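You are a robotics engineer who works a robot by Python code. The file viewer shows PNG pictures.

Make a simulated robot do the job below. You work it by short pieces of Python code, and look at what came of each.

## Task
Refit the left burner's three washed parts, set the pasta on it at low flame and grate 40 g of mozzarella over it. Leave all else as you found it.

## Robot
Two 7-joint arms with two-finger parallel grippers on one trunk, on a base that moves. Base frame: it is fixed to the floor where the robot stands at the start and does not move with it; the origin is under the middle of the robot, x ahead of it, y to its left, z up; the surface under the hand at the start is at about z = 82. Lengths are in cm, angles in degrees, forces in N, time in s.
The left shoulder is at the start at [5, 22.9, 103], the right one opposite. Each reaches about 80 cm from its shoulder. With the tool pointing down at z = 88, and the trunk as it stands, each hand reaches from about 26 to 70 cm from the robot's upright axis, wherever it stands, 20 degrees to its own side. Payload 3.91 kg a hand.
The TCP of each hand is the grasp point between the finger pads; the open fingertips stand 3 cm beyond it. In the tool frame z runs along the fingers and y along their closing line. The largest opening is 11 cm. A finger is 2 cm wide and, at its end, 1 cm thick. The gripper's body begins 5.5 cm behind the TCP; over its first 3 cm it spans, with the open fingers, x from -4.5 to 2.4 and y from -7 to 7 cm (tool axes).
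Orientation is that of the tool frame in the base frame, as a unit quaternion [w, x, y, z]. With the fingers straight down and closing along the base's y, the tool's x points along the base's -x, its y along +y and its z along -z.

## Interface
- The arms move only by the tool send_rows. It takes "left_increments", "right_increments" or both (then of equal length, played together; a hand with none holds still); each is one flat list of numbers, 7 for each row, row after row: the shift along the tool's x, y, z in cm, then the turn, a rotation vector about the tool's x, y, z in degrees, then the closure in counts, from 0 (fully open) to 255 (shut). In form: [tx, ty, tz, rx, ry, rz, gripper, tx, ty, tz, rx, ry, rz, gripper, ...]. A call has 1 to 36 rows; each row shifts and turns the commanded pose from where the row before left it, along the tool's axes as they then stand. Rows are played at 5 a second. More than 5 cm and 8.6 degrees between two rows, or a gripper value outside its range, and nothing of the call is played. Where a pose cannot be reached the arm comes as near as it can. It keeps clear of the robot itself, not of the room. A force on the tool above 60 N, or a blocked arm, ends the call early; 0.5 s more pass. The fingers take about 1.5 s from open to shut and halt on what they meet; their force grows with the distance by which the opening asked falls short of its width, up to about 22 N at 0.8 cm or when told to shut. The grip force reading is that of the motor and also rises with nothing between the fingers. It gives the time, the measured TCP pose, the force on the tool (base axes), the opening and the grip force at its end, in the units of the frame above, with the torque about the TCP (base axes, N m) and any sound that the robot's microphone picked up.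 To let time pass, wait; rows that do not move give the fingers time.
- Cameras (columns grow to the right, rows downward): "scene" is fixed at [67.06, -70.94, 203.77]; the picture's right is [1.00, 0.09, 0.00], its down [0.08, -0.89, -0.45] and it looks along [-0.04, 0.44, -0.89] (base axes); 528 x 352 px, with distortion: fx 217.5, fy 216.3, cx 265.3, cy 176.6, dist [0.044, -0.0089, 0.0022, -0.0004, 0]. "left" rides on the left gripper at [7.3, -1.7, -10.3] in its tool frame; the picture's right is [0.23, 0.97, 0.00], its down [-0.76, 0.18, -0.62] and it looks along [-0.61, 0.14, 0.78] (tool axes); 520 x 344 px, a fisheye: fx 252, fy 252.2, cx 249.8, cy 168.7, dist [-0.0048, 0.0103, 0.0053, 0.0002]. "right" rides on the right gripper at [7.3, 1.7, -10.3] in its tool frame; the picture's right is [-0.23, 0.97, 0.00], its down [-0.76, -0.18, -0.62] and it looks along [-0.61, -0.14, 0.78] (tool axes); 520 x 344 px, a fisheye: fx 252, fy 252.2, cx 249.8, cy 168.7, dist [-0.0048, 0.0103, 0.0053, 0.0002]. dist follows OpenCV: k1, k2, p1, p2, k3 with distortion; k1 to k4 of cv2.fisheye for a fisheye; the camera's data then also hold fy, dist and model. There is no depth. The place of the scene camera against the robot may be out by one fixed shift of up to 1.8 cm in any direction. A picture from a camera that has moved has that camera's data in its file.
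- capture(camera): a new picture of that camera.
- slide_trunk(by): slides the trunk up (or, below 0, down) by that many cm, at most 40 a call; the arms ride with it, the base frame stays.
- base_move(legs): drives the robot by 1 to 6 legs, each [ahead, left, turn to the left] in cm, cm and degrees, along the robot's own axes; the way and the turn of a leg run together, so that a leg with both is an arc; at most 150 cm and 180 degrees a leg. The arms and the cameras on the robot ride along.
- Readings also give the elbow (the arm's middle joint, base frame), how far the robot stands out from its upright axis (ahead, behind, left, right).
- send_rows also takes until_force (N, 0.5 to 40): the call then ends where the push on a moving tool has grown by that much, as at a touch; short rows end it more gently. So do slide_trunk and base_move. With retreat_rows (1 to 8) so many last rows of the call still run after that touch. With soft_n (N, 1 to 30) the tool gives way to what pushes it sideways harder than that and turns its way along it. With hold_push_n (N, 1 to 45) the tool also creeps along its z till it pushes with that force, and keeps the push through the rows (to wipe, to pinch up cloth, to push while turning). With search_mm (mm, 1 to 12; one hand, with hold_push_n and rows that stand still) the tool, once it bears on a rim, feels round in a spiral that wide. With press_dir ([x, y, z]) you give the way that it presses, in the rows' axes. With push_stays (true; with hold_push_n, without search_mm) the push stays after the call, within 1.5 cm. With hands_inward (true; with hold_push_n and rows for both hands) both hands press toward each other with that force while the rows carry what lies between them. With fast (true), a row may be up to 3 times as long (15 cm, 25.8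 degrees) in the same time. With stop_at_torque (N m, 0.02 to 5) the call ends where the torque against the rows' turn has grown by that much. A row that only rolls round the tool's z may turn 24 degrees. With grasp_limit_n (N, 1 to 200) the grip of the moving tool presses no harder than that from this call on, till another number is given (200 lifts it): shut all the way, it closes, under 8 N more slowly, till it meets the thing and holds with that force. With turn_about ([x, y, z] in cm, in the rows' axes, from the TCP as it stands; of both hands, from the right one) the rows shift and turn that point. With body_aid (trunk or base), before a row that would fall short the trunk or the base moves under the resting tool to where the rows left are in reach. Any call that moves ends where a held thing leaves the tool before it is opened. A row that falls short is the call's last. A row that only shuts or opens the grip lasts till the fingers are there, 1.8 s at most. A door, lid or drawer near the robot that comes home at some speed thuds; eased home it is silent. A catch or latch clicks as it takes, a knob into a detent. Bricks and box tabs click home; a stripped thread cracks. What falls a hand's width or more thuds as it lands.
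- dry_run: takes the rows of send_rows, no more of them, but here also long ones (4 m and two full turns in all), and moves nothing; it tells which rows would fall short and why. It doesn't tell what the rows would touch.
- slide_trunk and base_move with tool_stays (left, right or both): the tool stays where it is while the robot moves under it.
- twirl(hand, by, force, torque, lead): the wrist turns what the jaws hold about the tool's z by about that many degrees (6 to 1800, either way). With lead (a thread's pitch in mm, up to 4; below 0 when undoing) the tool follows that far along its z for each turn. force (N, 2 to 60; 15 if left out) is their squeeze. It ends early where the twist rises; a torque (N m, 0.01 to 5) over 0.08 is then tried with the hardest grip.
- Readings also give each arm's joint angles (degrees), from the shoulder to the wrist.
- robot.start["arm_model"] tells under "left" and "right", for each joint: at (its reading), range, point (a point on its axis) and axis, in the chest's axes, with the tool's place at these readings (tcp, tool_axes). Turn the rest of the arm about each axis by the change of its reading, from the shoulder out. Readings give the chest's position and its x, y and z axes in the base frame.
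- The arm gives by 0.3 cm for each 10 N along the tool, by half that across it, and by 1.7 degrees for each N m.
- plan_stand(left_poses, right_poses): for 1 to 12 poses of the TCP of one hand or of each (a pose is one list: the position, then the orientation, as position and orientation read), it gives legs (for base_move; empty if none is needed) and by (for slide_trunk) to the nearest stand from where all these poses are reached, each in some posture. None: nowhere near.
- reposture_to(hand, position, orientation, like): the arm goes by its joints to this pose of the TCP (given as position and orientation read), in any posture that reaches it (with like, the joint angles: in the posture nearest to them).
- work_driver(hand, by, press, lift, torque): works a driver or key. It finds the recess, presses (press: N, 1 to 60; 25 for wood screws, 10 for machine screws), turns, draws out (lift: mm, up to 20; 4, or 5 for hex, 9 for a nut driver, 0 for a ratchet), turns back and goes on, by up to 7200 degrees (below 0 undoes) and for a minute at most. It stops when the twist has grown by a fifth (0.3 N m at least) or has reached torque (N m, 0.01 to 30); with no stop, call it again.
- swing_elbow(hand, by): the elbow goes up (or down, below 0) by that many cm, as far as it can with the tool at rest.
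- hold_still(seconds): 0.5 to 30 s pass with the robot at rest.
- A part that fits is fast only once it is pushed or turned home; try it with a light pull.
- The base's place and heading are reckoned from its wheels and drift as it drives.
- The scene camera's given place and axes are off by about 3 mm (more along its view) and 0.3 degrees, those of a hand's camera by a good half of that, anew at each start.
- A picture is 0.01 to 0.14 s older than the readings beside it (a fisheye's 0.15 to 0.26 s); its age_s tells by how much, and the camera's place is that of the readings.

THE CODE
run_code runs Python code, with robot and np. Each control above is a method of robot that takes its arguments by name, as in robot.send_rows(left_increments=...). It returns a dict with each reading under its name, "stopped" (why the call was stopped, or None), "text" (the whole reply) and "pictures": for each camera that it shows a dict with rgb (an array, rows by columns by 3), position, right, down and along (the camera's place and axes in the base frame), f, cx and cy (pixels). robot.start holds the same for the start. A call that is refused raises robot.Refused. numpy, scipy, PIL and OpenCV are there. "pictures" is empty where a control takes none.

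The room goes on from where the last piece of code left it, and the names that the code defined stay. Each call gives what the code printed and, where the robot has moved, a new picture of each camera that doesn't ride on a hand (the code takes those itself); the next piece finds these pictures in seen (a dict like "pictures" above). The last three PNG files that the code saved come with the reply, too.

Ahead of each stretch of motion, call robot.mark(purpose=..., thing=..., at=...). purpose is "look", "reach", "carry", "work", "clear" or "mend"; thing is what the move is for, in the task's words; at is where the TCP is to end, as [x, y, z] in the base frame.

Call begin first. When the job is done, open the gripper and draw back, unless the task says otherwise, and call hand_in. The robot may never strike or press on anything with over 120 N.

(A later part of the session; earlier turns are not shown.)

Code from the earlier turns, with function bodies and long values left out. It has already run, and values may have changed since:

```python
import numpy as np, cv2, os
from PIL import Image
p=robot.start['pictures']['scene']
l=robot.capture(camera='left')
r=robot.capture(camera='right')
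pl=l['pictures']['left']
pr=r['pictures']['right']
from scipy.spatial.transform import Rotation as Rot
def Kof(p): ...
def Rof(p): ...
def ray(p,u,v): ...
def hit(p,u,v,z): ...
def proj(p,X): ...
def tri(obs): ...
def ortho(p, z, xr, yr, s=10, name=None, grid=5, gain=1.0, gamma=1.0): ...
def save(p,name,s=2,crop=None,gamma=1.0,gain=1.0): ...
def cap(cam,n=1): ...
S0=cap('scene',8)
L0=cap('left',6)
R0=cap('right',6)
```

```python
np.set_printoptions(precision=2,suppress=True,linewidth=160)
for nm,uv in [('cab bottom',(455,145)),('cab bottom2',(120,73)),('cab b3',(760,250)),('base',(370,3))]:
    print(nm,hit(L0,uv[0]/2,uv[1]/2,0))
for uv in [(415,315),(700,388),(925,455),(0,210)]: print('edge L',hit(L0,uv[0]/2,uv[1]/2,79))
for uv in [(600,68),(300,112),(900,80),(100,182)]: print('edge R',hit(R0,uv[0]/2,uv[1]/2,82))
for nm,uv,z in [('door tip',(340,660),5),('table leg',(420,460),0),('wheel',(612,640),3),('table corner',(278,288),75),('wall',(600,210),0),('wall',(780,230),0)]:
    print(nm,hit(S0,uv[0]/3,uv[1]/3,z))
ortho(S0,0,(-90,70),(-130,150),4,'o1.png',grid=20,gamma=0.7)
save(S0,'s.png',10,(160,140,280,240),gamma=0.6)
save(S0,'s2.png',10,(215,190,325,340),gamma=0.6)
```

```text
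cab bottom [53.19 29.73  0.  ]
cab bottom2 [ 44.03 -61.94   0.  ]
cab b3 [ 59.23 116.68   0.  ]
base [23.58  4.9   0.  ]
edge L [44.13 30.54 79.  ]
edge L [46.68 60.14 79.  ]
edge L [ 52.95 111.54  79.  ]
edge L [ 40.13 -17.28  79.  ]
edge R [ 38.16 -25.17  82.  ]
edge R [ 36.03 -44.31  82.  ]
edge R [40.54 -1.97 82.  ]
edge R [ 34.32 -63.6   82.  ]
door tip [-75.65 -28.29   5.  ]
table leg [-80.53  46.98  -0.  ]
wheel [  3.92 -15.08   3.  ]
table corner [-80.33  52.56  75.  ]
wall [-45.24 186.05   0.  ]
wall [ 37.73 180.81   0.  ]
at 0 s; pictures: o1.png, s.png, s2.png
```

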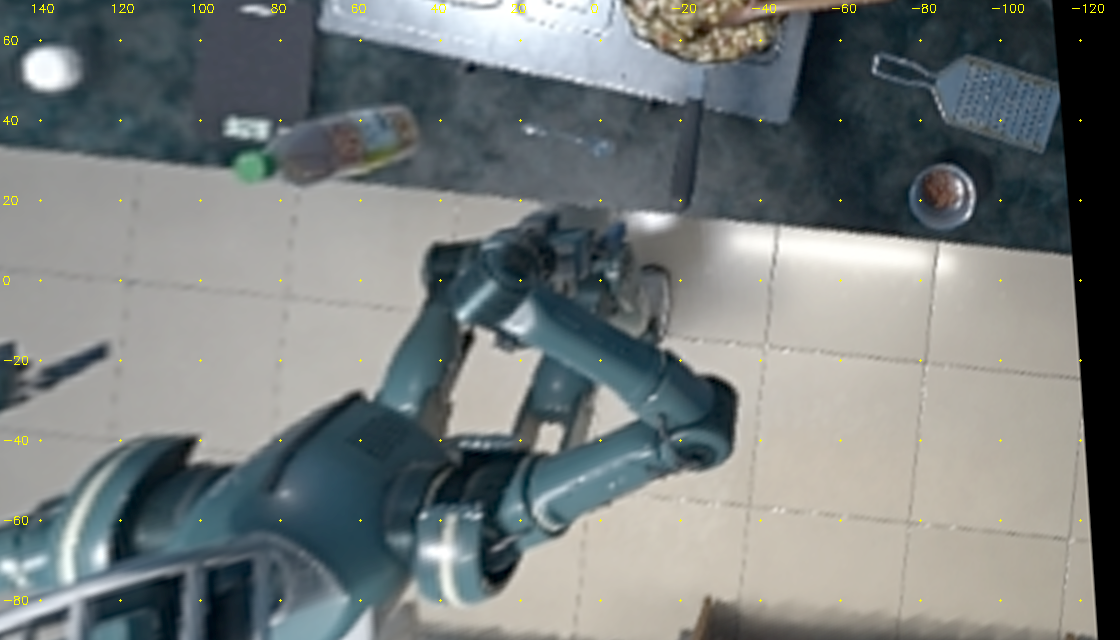

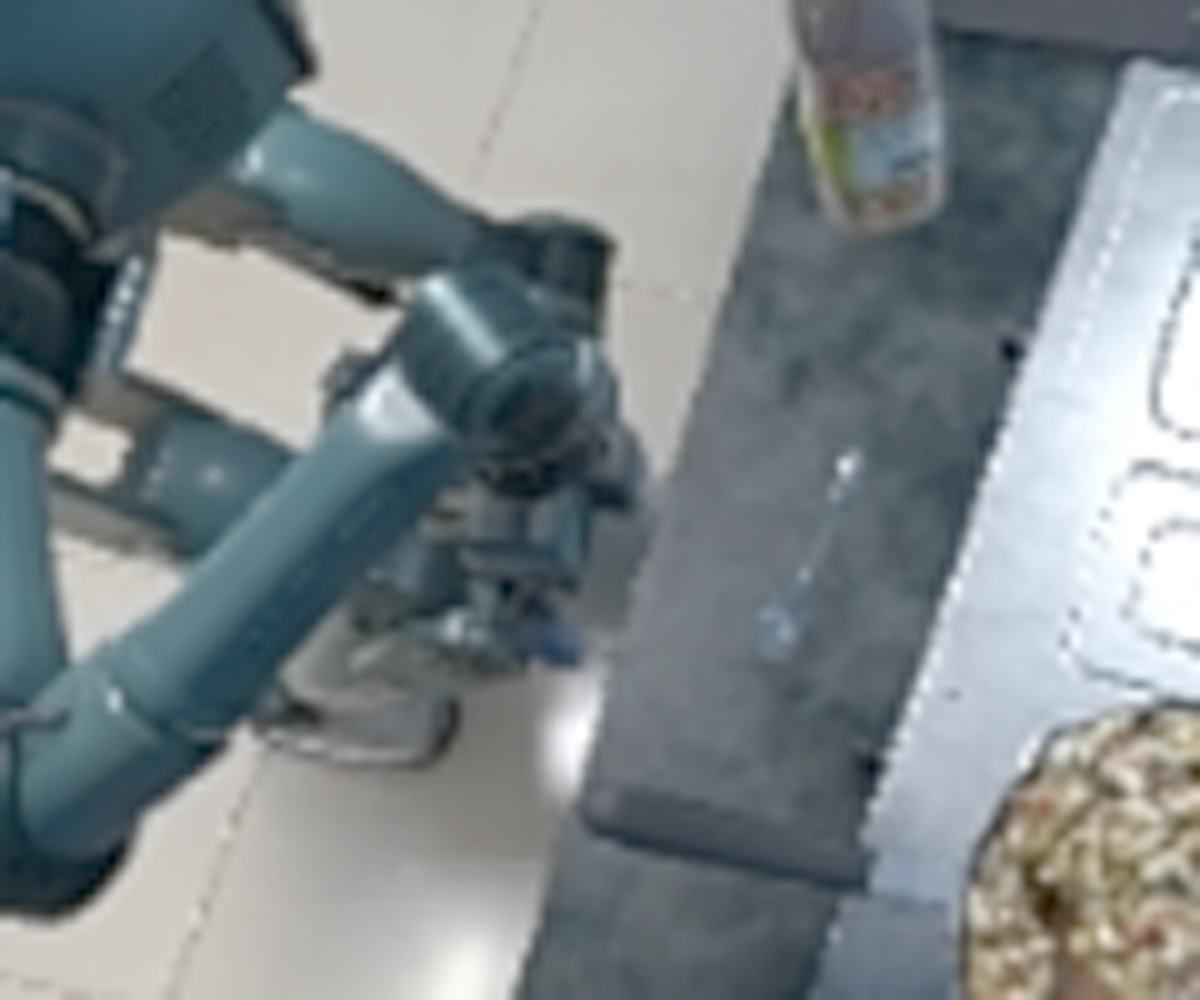

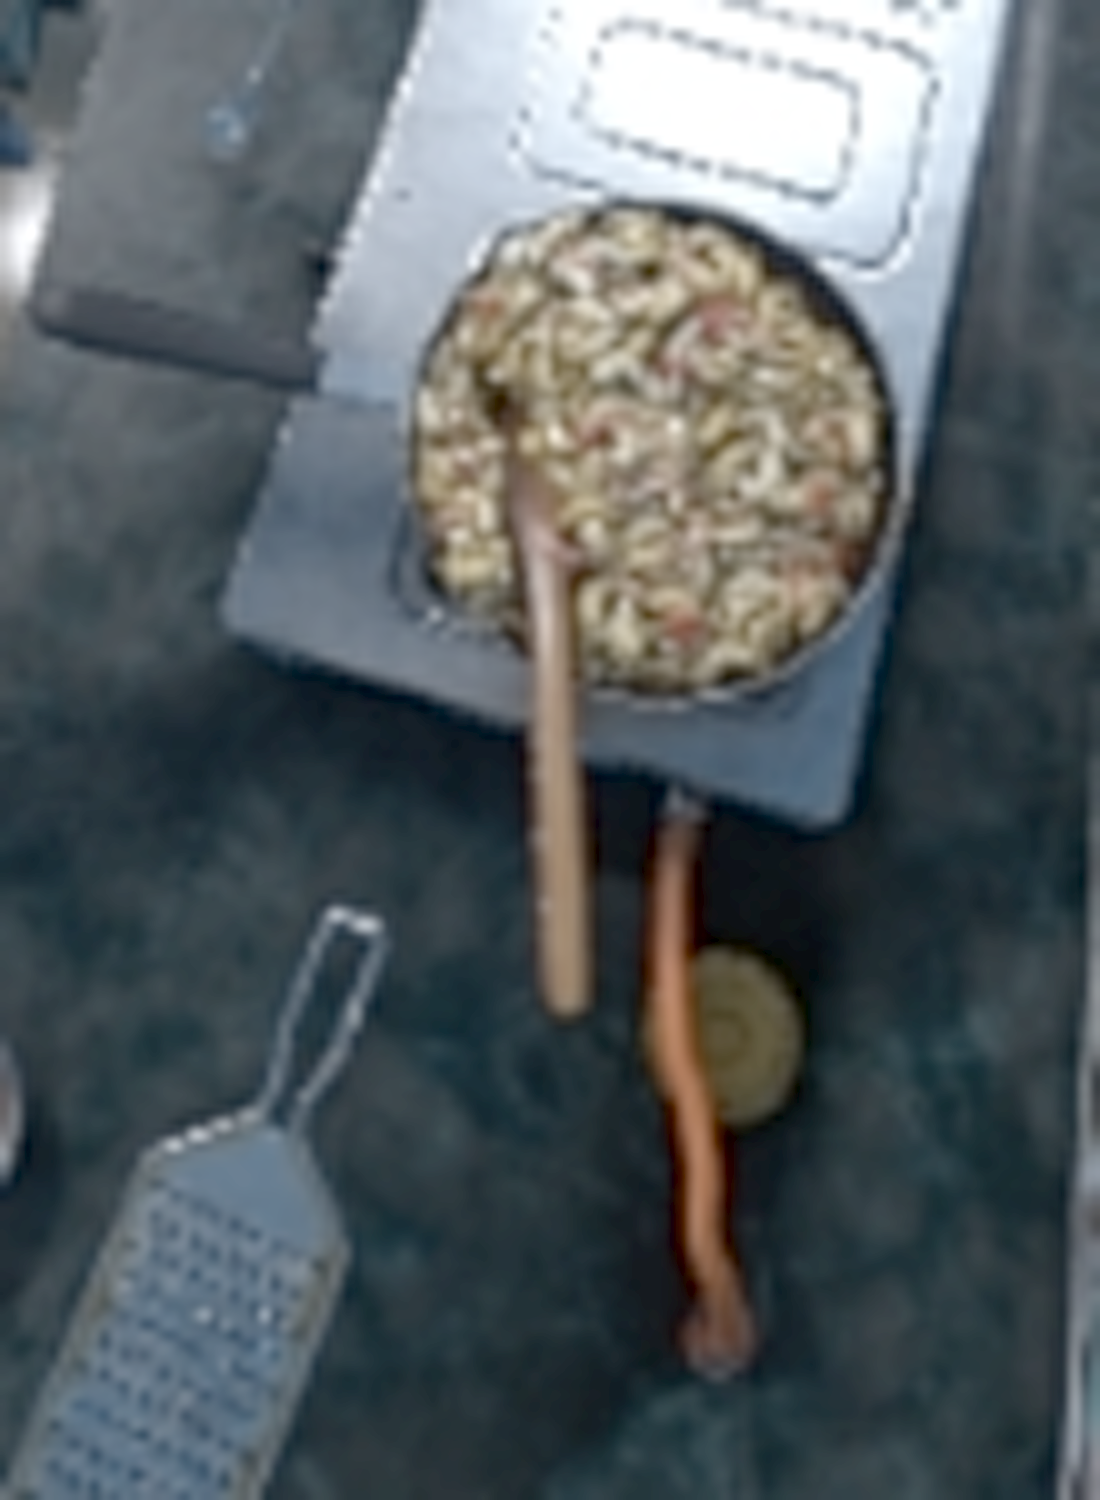

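```python
from scipy.spatial.transform import Slerp
from scipy.optimize import least_squares
from scipy.interpolate import PchipInterpolator
ST=dict(robot.start)
GR={'left':0,'right':0}
def upd(r):
    for k,v in r.items():
        if k not in('pictures',): ST[k]=v
    return r
def q2R(q): return Rot.from_quat([q[1],q[2],q[3],q[0]]).as_matrix()
def R2q(R):
    q=Rot.from_matrix(R).as_quat(); return [q[3],q[0],q[1],q[2]]
def pose(h): return np.array(ST[h+'_position'],float),q2R(ST[h+'_orientation'])
def Rz(a): return Rot.from_euler('z',a,degrees=True).as_matrix()
def Ry(a): return Rot.from_euler('y',a,degrees=True).as_matrix()
def Rx(a): return Rot.from_euler('x',a,degrees=True).as_matrix()
RD=np.diag([1.,-1,-1])   # fingers down, camera on the far side
def ori(yaw,tilt=0,roll=0): return Rz(yaw)@Ry(-tilt)@RD@Rz(roll)
AM=robot.start['arm_model']
def fk(h,q,pts=False):
    m=AM[h];R=np.eye(3);t=np.zeros(3);P=[]
    for i in range(7):
        a=np.array(m['axis'][i]);a=a/np.linalg.norm(a);p=np.array(m['point'][i]);P.append(R@p+t)
        Ri=Rot.from_rotvec(a*np.radians(q[i]-m['at'][i])).as_matrix()
        t=R@(p-Ri@p)+t;R=R@Ri
    T=np.array(m['tool_axes']).T
    if pts: return R@np.array(m['tcp'])+t,R@T,np.array(P)
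    return R@np.array(m['tcp'])+t,R@T
def ik(h,p,R,stand,q0=None,w=0.01):
    # stand=(x,y,heading,chest z)
    C=Rz(stand[2]);pc=C.T@(np.array(p)-[stand[0],stand[1],stand[3]]);Rc=C.T@R
    rg=np.array(AM[h]['range']);
    if q0 is None:q0=np.array([60,50,-50,70,-20,40,0.])
    q0=np.clip(q0,rg[:,0]+1,rg[:,1]-1)
    def f(q):
        a,b=fk(h,q);return np.r_[a-pc,Rot.from_matrix(b@Rc.T).as_rotvec()*30,w*(q-q0)*0.3]
    s=least_squares(f,q0,bounds=(rg[:,0],rg[:,1]));e=f(s.x)
    P=fk(h,s.x,True)[2]@C.T+[stand[0],stand[1],stand[3]]
    return s.x,np.linalg.norm(e[:3]),np.linalg.norm(e[3:6])/30*57.3,P[3]
def stand():
    b=ST['robot x, y, heading'];c=ST['chest position'];return (c[0],c[1],b[2],c[2])
def sample(h,wps,v=4.0,w=7.5,start=None,n=None,ease=True):
    # wps: list of (pos,R or None[,grip]); smooth path through them
    p0,R0=start if start else pose(h)
    P=[p0];Rs=[R0];G=[GR[h]]
    for wp in wps:
        P.append(np.array(wp[0],float) if wp[0] is not None else P[-1]);Rs.append(wp[1] if wp[1] is not None else Rs[-1]);G.append(wp[2] if len(wp)>2 else G[-1])
    P=np.array(P);T=[0]
    for i in range(1,len(P)):
        a=np.degrees(Rot.from_matrix(Rs[i-1].T@Rs[i]).magnitude())
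        T.append(T[-1]+max(np.linalg.norm(P[i]-P[i-1])/v,a/w,1e-3))
    T=np.array(T);sp=PchipInterpolator(T,P);sl=Slerp(T,Rot.from_matrix(np.array(Rs)))
    N=n or max(1,int(np.ceil(T[-1]+(2 if ease and T[-1]>2 else 0))))
    while True:
        k=np.ones(N)
        if ease and N>=5: k[0]=k[-1]=0.35;k[1]=k[-2]=0.7
        ts=np.clip(np.cumsum(k)/k.sum()*T[-1],0,T[-1])
        PP=np.vstack([p0,sp(ts)]);RR=[R0]+list(sl(ts).as_matrix());GG=np.interp(ts,T,G)
        rows=[np.r_[RR[i].T@(PP[i+1]-PP[i]),np.degrees(Rot.from_matrix(RR[i].T@RR[i+1]).as_rotvec()),round(GG[i])] for i in range(N)]
        rows=np.array(rows)
        if np.linalg.norm(rows[:,:3],axis=1).max()<4.95 and np.linalg.norm(rows[:,3:6],axis=1).max()<8.5: return rows
        N+=1
def flat(r): return [float(x) for x in np.array(r).ravel()]
def rep(r,hs=('left','right')):
    print('t',ST['time'],'stopped',r.get('stopped'),'base',ST['robot x, y, heading'],'chest z',ST['chest position'][2])
    for h in hs:
        p,R=pose(h);print(h,p,'z',R[:,2],'y',R[:,1],'F',ST[h+'_wrist_force'],'T',ST[h+'_torque'],'w',ST[h+'_grip_width'],ST[h+'_finger_force'],'\n   q',ST[h+'_joint angles'],'el',ST[h+'_elbow'])
    known=('time','left_','right_','trunk travel','robot x','chest ','stands out')
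    ex=[l for l in r['text'].split('\n') if not l.startswith(known)]
    if ex: print('\n'.join(ex))
def play(rows,quiet=False,**kw):
    N=len(list(rows.values())[0]);r=None
    for i in range(0,N,36):
        r=upd(robot.send_rows(**{h+'_increments':flat(x[i:i+36]) for h,x in rows.items()},**kw))
        for h,x in rows.items(): GR[h]=int(x[min(i+35,N-1)][6])
        if r['stopped']:break
    if not quiet: rep(r,tuple(rows))
    return r
def mk(left=None,right=None,v=4.0,w=7.5,ease=True):
    d={h:x for h,x in(('left',left),('right',right)) if x}
    rows={h:sample(h,x,v,w,ease=ease) for h,x in d.items()}
    while len(set(len(x) for x in rows.values()))>1:
        N=max(len(x) for x in rows.values());rows={h:sample(h,x,v,w,n=N,ease=ease) for h,x in d.items()}
    return rows
def dry(rows):
    r=robot.dry_run(**{h+'_increments':flat(x[:36]) for h,x in rows.items()});print(len(list(rows.values())[0]),'rows:',r['text'][:900]);return r
def go(left=None,right=None,v=4.0,w=7.5,ease=True,**kw): return play(mk(left,right,v,w,ease),**kw)
def grip(h,g,n=1,**kw): return play({h:np.array([[0,0,0,0,0,0,g]]*n,float)},**kw)
def drive(x,y,th,**kw):
    bx,by,bh=ST['robot x, y, heading'];d=np.array([x-bx,y-by,0]);a=np.radians(th-bh)
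    d=Rz(bh).T@d
    if abs(a)>1e-4:
        M=np.array([[np.sin(a),-(1-np.cos(a))],[1-np.cos(a),np.sin(a)]])/a;d[:2]=np.linalg.solve(M,d[:2])
    r=upd(robot.base_move(legs=[[float(d[0]),float(d[1]),float(th-bh)]],**kw));rep(r);print(ST['stands out']);return r
CA=-5.7
def uv(u,v,z=0): return Rz(CA)@np.array([u,v,z],float)
def touv(p): return Rz(CA).T@np.array(p,float)
for h in('left','right'):
    a,b=fk(h,ST[h+'_joint angles']);print(a+ST['chest position'],pose(h)[0])
# wall and shelf
for px in [(1005,300),(965,1000),(985,600)]: print('wall',touv(hit(S0,px[0]/3,px[1]/3,82)))
d=ray(S0,1098/3,185/3);o=S0['position'];t=(102.5-touv(o)[0])/touv(d)[0];X=o+t*d;print('shelf',touv(X),touv(hit(S0,945/3,165/3,X[2])))
for z in(100,105,110): print('bottle top',hit(S0,734/3,396/3,z))
print('bottle foot',hit(S0,745/3,474/3,82))
for nm,px,z in[('ring',(807,257),82.5),('white',(807,304),86),('cheese',(844,197),86),('plate',(844,201),83),('grate',(917,215),83),('grate c1',(885,237),82.5),('grate c2',(893,192),82.5),('grate c3',(951,199),82.5),('pot top',(958,260),95),('pot handle',(858,282),95),('red',(977,222),83),('head',(862,880),84)]:
    X=hit(S0,px[0]/3,px[1]/3,z);print(nm,X,touv(X))
```

```text
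[ 24.78  33.68 103.89] [ 24.73  33.58 104.02]
[ 39.92 -31.72 103.29] [ 39.86 -31.84 103.38]
wall [101.96  69.35  82.  ]
wall [102.26 -77.48  82.  ]
wall [101.96 -12.53  82.  ]
shelf [102.5   38.04 135.29] [ 78.66  38.81 135.29]
bottle top [ 47.71   9.22 100.  ]
bottle top [ 48.64   5.35 105.  ]
bottle top [ 49.57   1.49 110.  ]
bottle foot [49.48  2.23 82.  ]
ring [57.62 69.4  82.5 ] [50.44 74.78 82.5 ]
white [59.18 49.33 86.  ] [53.99 54.96 86.  ]
cheese [65.96 88.72 86.  ] [56.82 94.83 86.  ]
plate [66.02 91.17 83.  ] [56.64 97.27 83.  ]
grate [85.96 87.19 83.  ] [76.87 95.3  83.  ]
grate c1 [77.66 78.61 82.5 ] [69.47 85.93 82.5 ]
grate c2 [79.33 96.64 82.5 ] [ 69.34 104.04  82.5 ]
grate c3 [95.26 95.01 82.5 ] [ 85.35 104.01  82.5 ]
pot top [93.71 56.87 95.  ] [87.6 65.9 95. ]
pot handle [70.86 47.92 95.  ] [65.75 54.72 95.  ]
red [101.93  85.69  83.  ] [92.92 95.39 83.  ]
head [ 77.86 -73.06  84.  ] [ 84.73 -64.97  84.  ]
at 0 s; pictures: none, as the robot has not moved
```

```python
robot.mark(purpose='reach',thing="burner's steel ring and pan support",at=[57.6,69.4,84])
r=upd(robot.slide_trunk(by=15));rep(r);print(ST['stands out'],ST['chest position'])
L1=cap('left',2);R1=cap('right',2);save(L1,'l.png');save(R1,'r.png')
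```

```text
t 2.5 stopped None base [0.13, 0.13, -0.2] chest z 117.97
left [ 24.67  33.41 118.88] z [ 0.  0. -1.] y [-0.  1.  0.] F [-0.6, -0.1, 0.5] T [0.0, -0.03, -0.02] w 11.0 0.0 
   q [25.6, 116.5, 8.0, 128.8, -48.6, 99.6, -141.7] el [0.69, 50.49, 131.51]
right [ 39.91 -31.84 118.36] z [ 0.  0. -1.] y [0. 1. 0.] F [0.7, -0.1, 0.8] T [-0.01, 0.03, 0.02] w 11.03 0.1 
   q [111.1, 63.0, -80.2, 103.5, -72.6, 115.1, -134.7] el [19.56, -49.41, 123.95]
[44.8, 29.5, 57.9, 56.2] [0.02, 0.04, 117.97]
at 2 s; pictures: scene, l.png, r.png
```

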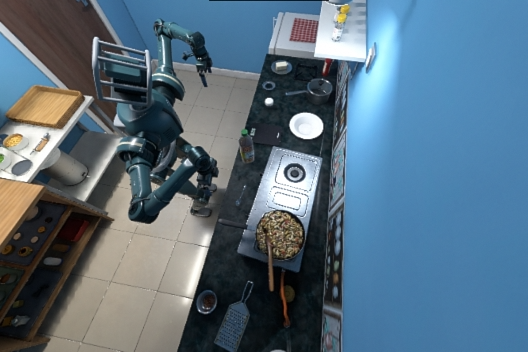

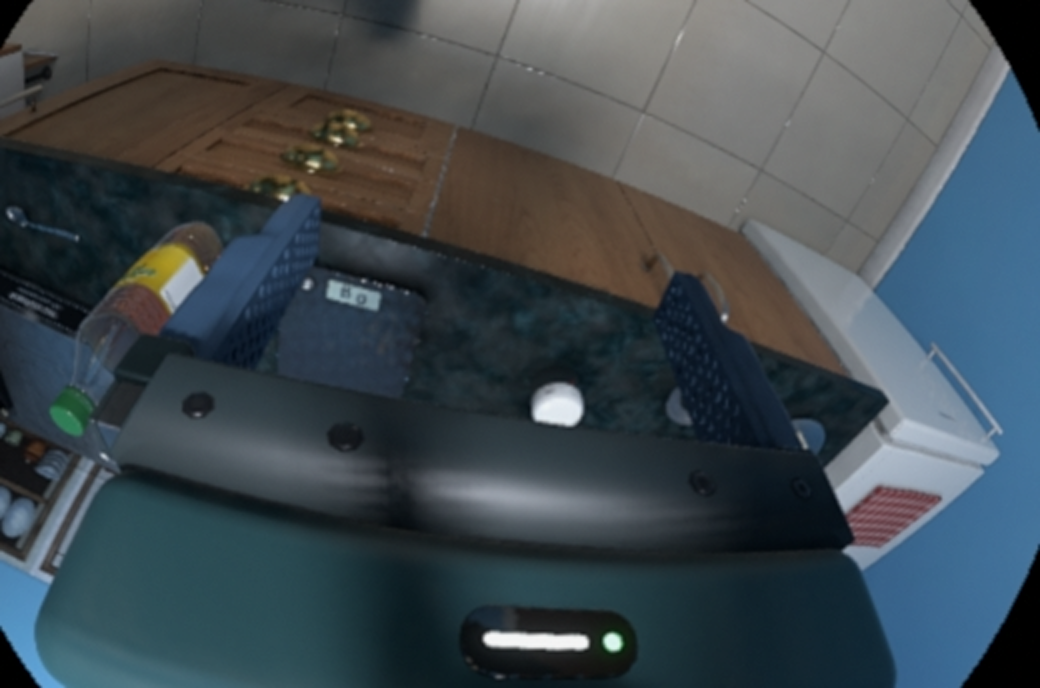

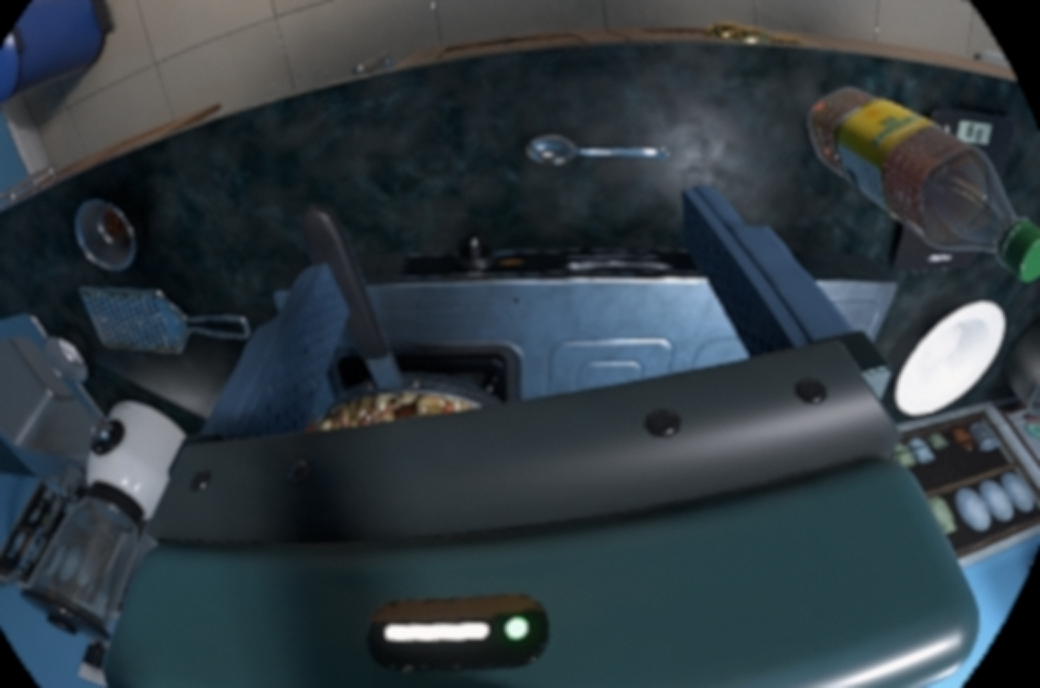

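```python
S1=cap('scene',6)
X,e=tri([(R0,568/2,215/2),(R1,551/2,150/2)]);print('spoon bowl',X,e,hit(S1,715/3,608/3,X[2]))
X,e=tri([(R0,470/2,350/2),(R1,476/2,250/2)]);print('knob',X,e)
X,e=tri([(R1,1030/2,250/2),(L1,68/2,415/2)]);print('bottle cap',X,e,hit(S1,734/3,396/3,X[2]))
X,e=tri([(R1,316/2,215/2),(S1,221,221.3)]);print('pan handle end',X,e)
X,e=tri([(R1,893/2,283/2),(S1,821/3,439/3)]);print('stove FL corner',X,e)
X,e=tri([(R1,276/2,293/2),(S1,712/3,757/3)]);print('stove FR corner',X,e)
X,e=tri([(R1,975/2,132/2),(L1,353/2,295/2)]);print('display',X,e,hit(S1,759/3,394/3,X[2]))
for u in(8,12):
  for v in (72,78):
    b=uv(u,v);st=(b[0],b[1],CA,118)
    for h,p,R in[('left',uv(70,95,85),ori(CA,20)),('left',uv(74,95,85),ori(CA,30)),('right',uv(50,75,85),ori(CA,0))]:
        print(u,v,h,*ik(h,p,R,st))
save(S1,'s.png',8,(120,120,260,240),gamma=0.7)
save(R1,'r.png',6,(120,90,380,220),gamma=0.6)
```

```text
spoon bowl [ 47.89 -28.75  81.89] [array([ 1. , -0.2]), array([-0.7,  0.2])] [ 47.4  -28.95  81.89]
knob [ 54.93 -37.61  85.82] [array([-0.1,  0. ]), array([0.1, 0. ])]
bottle cap [ 49.08   2.87 108.94] [array([0.5, 1.1]), array([ 0.1, -1. ])] [ 49.37   2.31 108.94]
pan handle end [ 42.98 -45.07  98.73] [array([1. , 0.6]), array([-0.3,  0.2])]
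stove FL corner [65.38  7.78 89.74] [array([-0.8,  0.1]), array([-0.1, -0.3])]
stove FR corner [ 52.15 -57.35  89.92] [array([-0.9, -0.5]), array([ 0.4, -0.2])]
display [50.02 23.14 84.36] [array([0.2, 0.5]), array([ 0. , -0.6])] [50.39 22.37 84.36]
8 72 left [  75.5    33.61  -93.99   68.32 -110.64   58.79   41.57] 0.0019447750412590367 0.0066851995461675055 [ 49.8  105.97 111.13]
8 72 left [  72.06   31.08  -89.78   63.04 -120.4    51.12   42.82] 0.0023272711159584222 0.008149669975721432 [ 49.89 104.75 109.52]
8 72 right [  82.22    7.23 -106.18   86.18  -96.9    72.5    81.11] 0.0022705153767058005 0.006829675254209973 [ 48.09  42.54 113.25]
8 78 left [  77.02   26.38  -96.82   67.09 -111.5    59.81   48.4 ] 0.002010491673147145 0.006923067154509672 [ 51.88 108.27 111.34]
8 78 left [  73.43   24.09  -92.48   61.73 -122.49   53.06   49.73] 0.002333769776111093 0.00829176313724683 [ 51.78 107.11 109.62]
8 78 right [  77.97   18.92 -100.75   94.68 -102.88   76.59   78.35] 0.002353303522606933 0.006856719268647634 [ 46.67  42.48 111.39]
12 72 left [  69.86   39.95  -86.75   81.25 -118.77   63.85   47.21] 0.002141496336018251 0.007088780607957721 [ 51.6  108.68 109.49]
12 72 left [  65.51   37.49  -81.37   76.78 -129.58   57.34   47.86] 0.002393607626605585 0.008253204453320223 [ 51.55 107.61 107.58]
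12 72 right [  78.88    9.26 -103.3    94.84 -102.56   76.17   88.39] 0.0025501827153064966 0.007302292589634004 [ 51.58  41.11 111.59]
12 78 left [  71.84   32.45  -89.84   80.14 -120.14   65.56   54.31] 0.002193575398538808 0.007270155002667411 [ 54.17 111.01 109.52]
12 78 left [  67.43   30.3   -84.49   75.63 -131.99   60.     54.74] 0.0023808179126169325 0.008305039710462567 [ 53.91 110.01 107.53]
12 78 right [  74.05   21.06  -97.97  103.28 -107.88   80.44   84.77] 0.002623599612661226 0.007285582355543729 [ 49.75  41.07 109.58]
at 2 s; pictures: s.png, r.png
```

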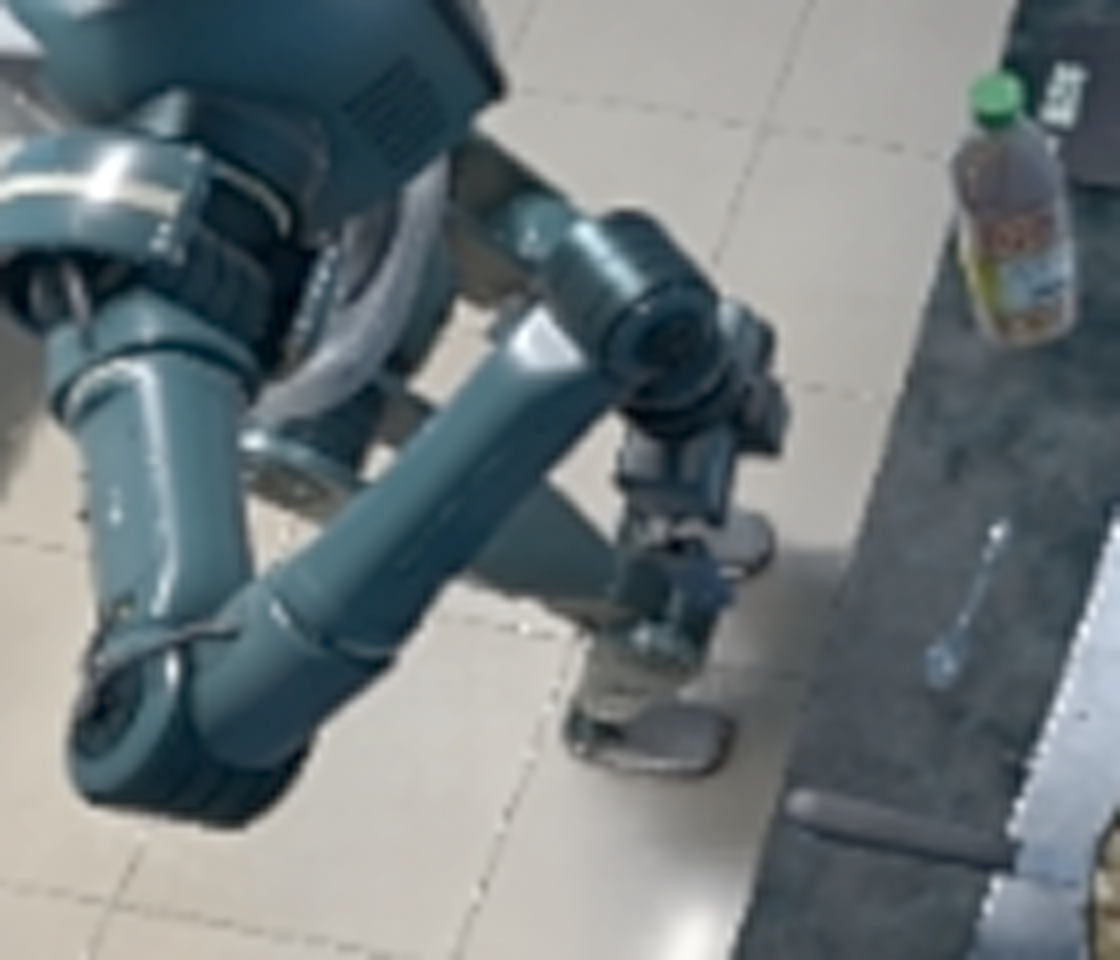

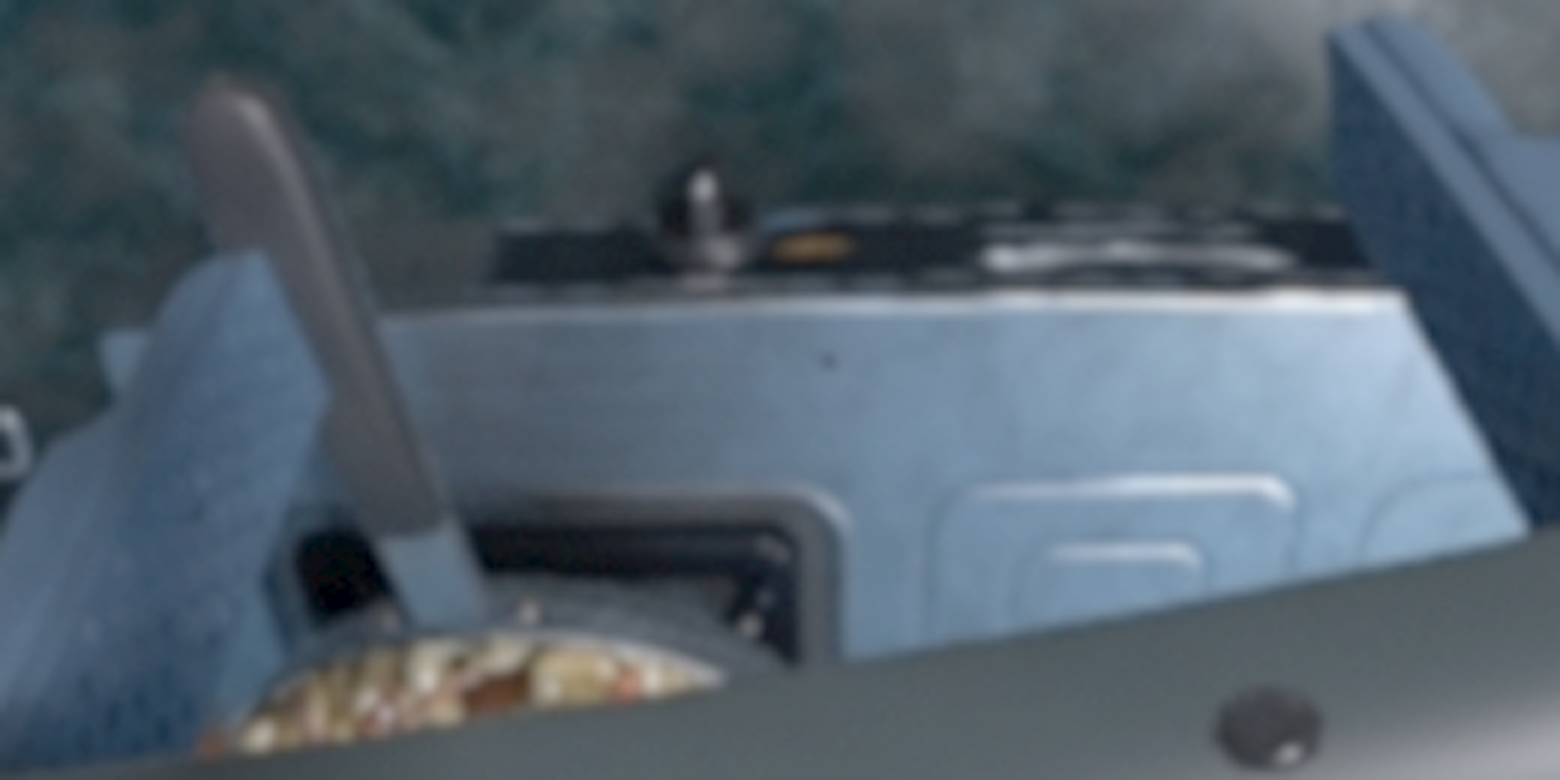

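```python
b=uv(10,72)
robot.mark(purpose='reach',thing="burner's steel ring and pan support",at=[57.6,69.4,84])
r=drive(b[0],b[1],CA)
L2=cap('left',2);R2=cap('right',2);save(L2,'l.png',gamma=0.7);save(R2,'r.png',gamma=0.7)
```

```text
t 8.9 stopped None base [17.38, 71.86, -5.7] chest z 118.03
left [ 45.22 103.11 119.06] z [ 0.  0. -1.] y [0.1 1.  0. ] F [-0.2, 0.2, 0.6] T [0.0, 0.0, 0.0] w 11.0 0.2 
   q [25.5, 116.6, 8.2, 128.7, -48.5, 99.6, -141.7] el [22.81, 122.24, 131.61]
right [ 54.06  36.48 118.47] z [-0.  0. -1.] y [ 0.1  1.  -0. ] F [-0.2, 0.5, 0.4] T [-0.02, 0.0, -0.01] w 11.03 0.0 
   q [111.2, 63.0, -80.1, 103.5, -72.6, 115.2, -134.7] el [31.94, 20.81, 123.75]
[44.7, 29.5, 58.0, 56.1]
at 9 s; pictures: scene, l.png, r.png
```

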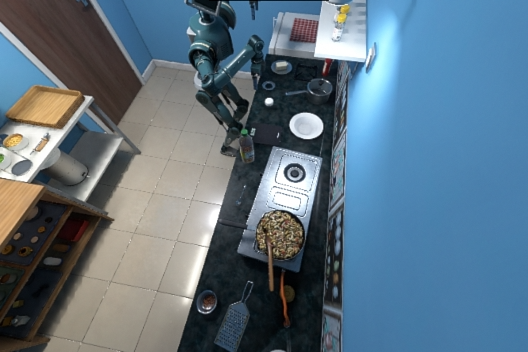

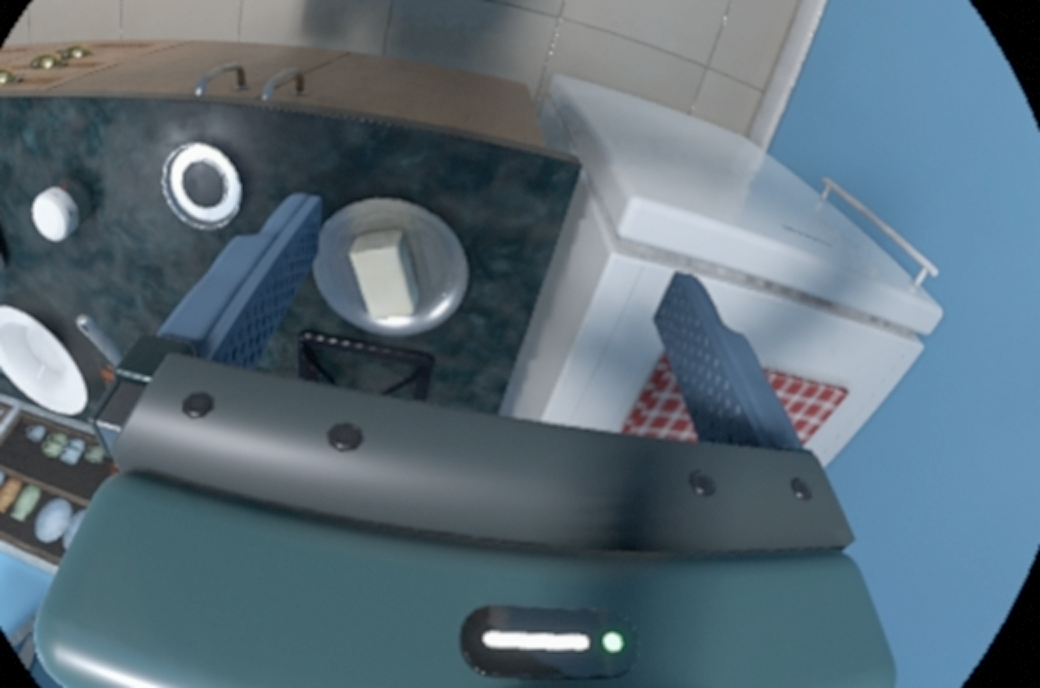

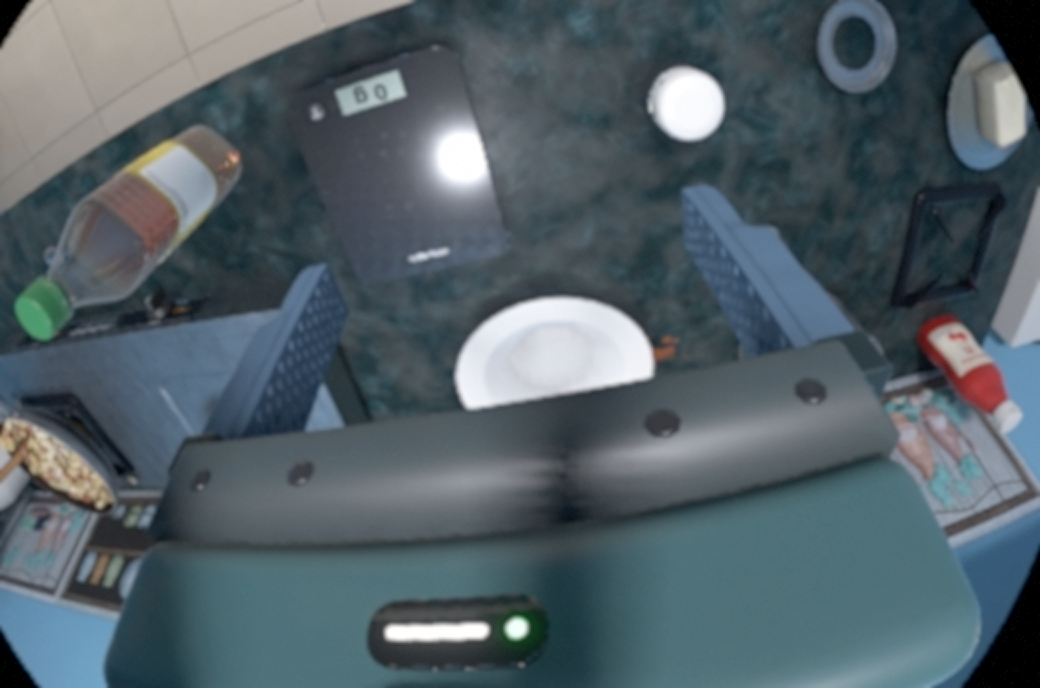

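```python
L2=cap('left',6);R2=cap('right',6)
a=ortho(L2,82.5,(45,100),(55,110),14,gamma=0.6);b=ortho(R2,82.5,(45,100),(55,110),14,gamma=0.6)
Image.fromarray(np.hstack([a,b])).save('o1.png')
save(L2,'l.png',7,(65,60,245,210),gamma=0.6);save(R2,'r.png',7,(310,0,520,200),gamma=0.6)
```

```text
at 9 s; pictures: o1.png, l.png, r.png
```

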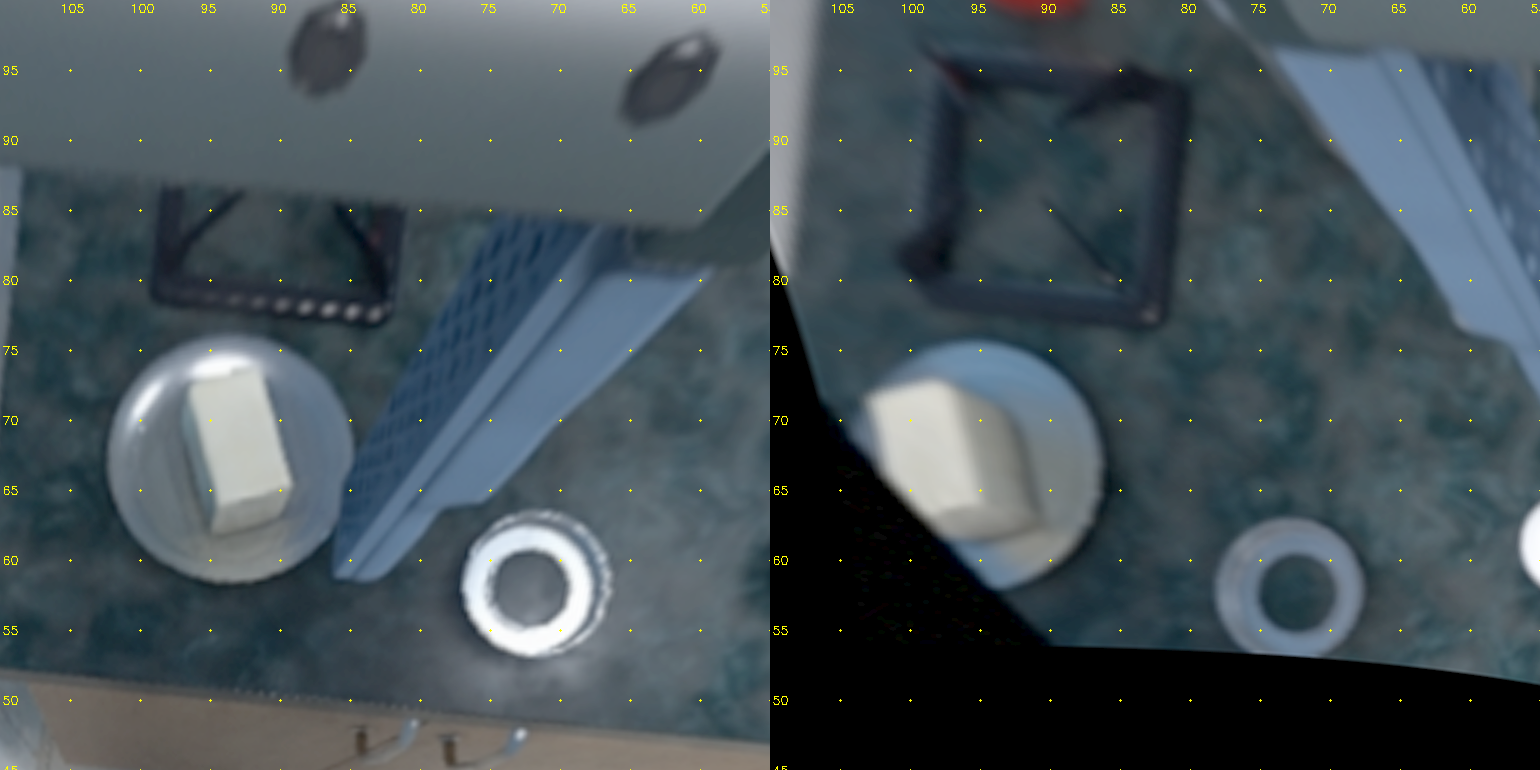

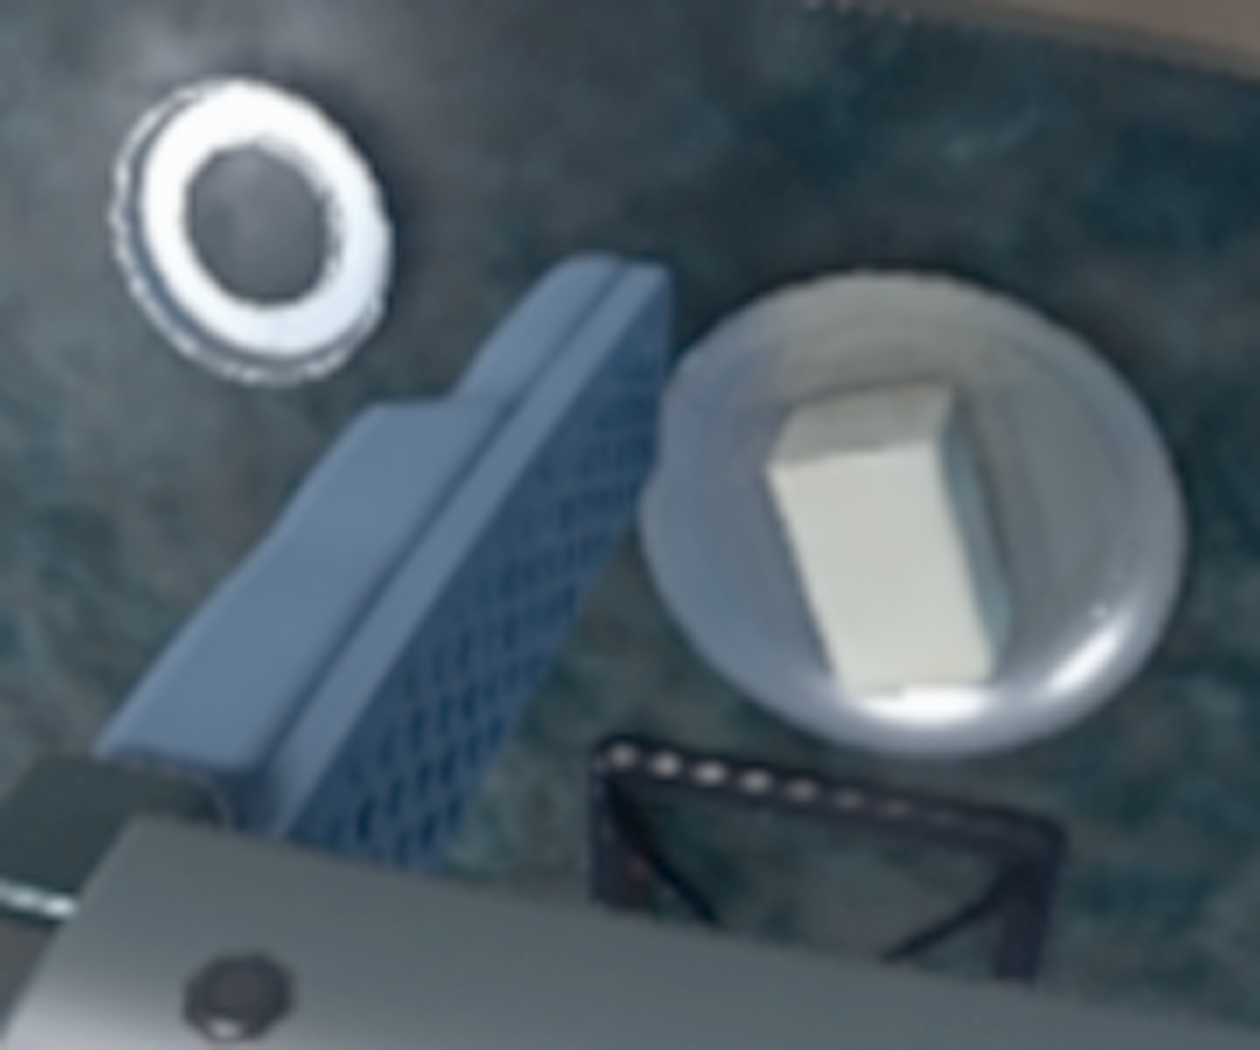

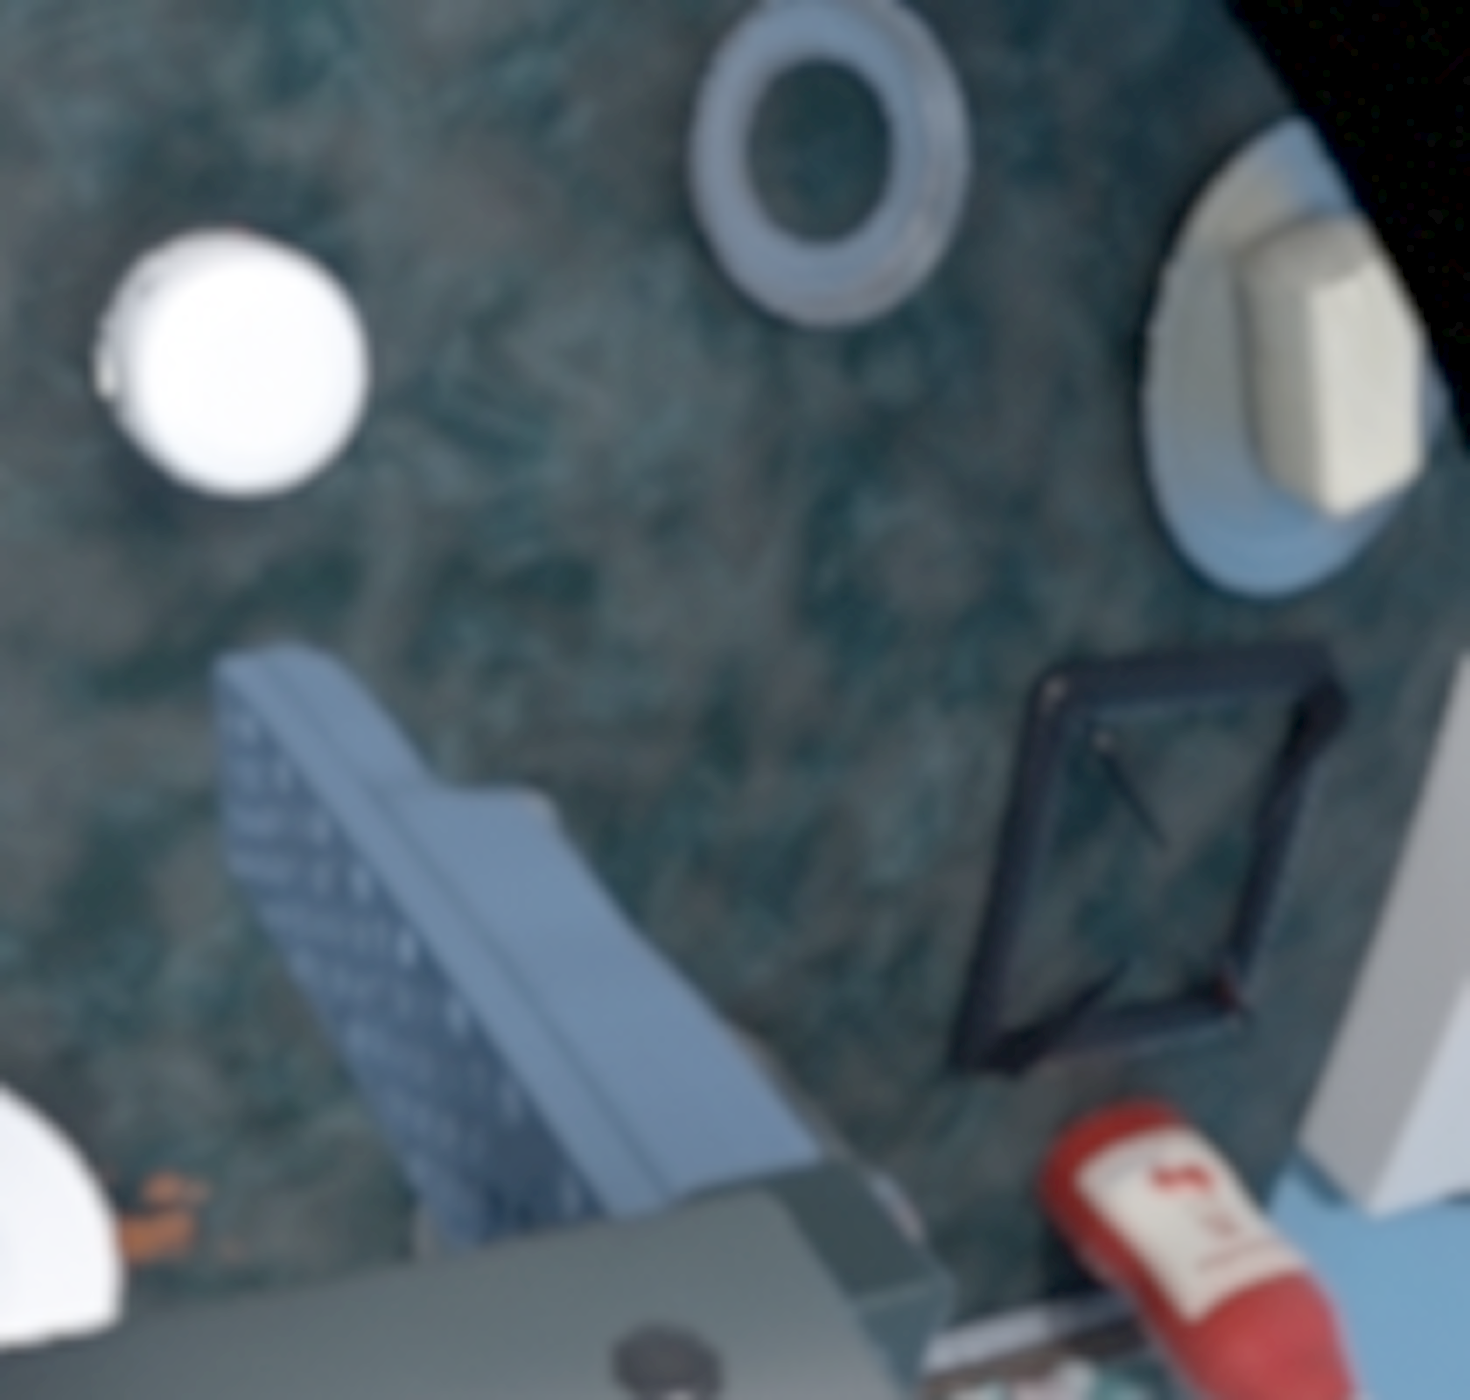

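```python
pl,_=pose('left');pr,_=pose('right')
tl=np.array([82.5,90,98]);tr=np.array([53.5,72.6,95])
rows=mk(left=[((pl+tl)/2+[0,0,2],ori(CA+270,8)),(tl,ori(CA,25))],right=[((pr+tr)/2+[0,0,3],ori(CA+90,5)),(tr,ori(CA,20))])
r=dry(rows)
```

```text
27 rows: left hand would fall short: row 26, 27 (row 26: joint 1, 2 at its end (1 is at the shoulder); short by 0.6 cm and 2.0 degrees; another posture of the arm reaches the last pose; with body_aid the robot looks for a place from which the rows are in reach)
at 9 s; pictures: scene
```

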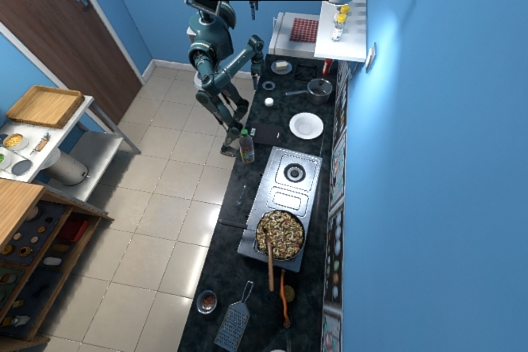

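```python
def jpath(h,q1,n=8):
    q0=np.array(ST[h+'_joint angles']);s=stand();C=Rz(s[2])
    for t in np.linspace(0,1,n+1):
        a,R,P=fk(h,q0+(q1-q0)*t,True);o=np.array([s[0],s[1],s[3]])
        print(round(t,2),'tcp',C@a+o,'z',(C@R)[:,2],'elbow',C@P[3]+o)
ql,e1,e2,el=ik('left',tl,ori(CA,25),stand(),q0=np.array([85,45,-85,70,-90,60,30.]));print(ql,e1,e2,el)
jpath('left',ql)
```

```text
[  88.56   39.72  -92.91   77.57 -106.67   66.7    41.83] 0.0005465747836670404 0.00142604235845753 [ 51.45 109.99 117.3 ]
0.0 tcp [ 45.36 102.91 119.04] z [ 0. -0. -1.] elbow [ 23.11 122.18 131.64]
0.12 tcp [ 50.17 105.11 117.34] z [ 0.1  -0.18 -0.98] elbow [ 24.38 124.16 126.57]
0.25 tcp [ 55.21 106.41 114.43] z [ 0.16 -0.31 -0.94] elbow [ 26.91 125.04 121.85]
0.38 tcp [ 60.39 106.14 110.65] z [ 0.2  -0.39 -0.9 ] elbow [ 30.51 124.8  117.91]
0.5 tcp [ 65.47 104.14 106.56] z [ 0.22 -0.41 -0.89] elbow [ 34.85 123.49 115.09]
0.62 tcp [ 70.19 100.78 102.76] z [ 0.23 -0.39 -0.89] elbow [ 39.53 121.21 113.62]
0.75 tcp [74.46 96.79 99.75] z [ 0.25 -0.31 -0.92] elbow [ 44.13 118.08 113.56]
0.88 tcp [78.46 93.01 97.98] z [ 0.31 -0.19 -0.93] elbow [ 48.22 114.28 114.85]
1.0 tcp [82.5 90.  98. ] z [ 0.42 -0.04 -0.91] elbow [ 51.45 109.99 117.3 ]
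at 9 s; pictures: none, as the robot has not moved
```

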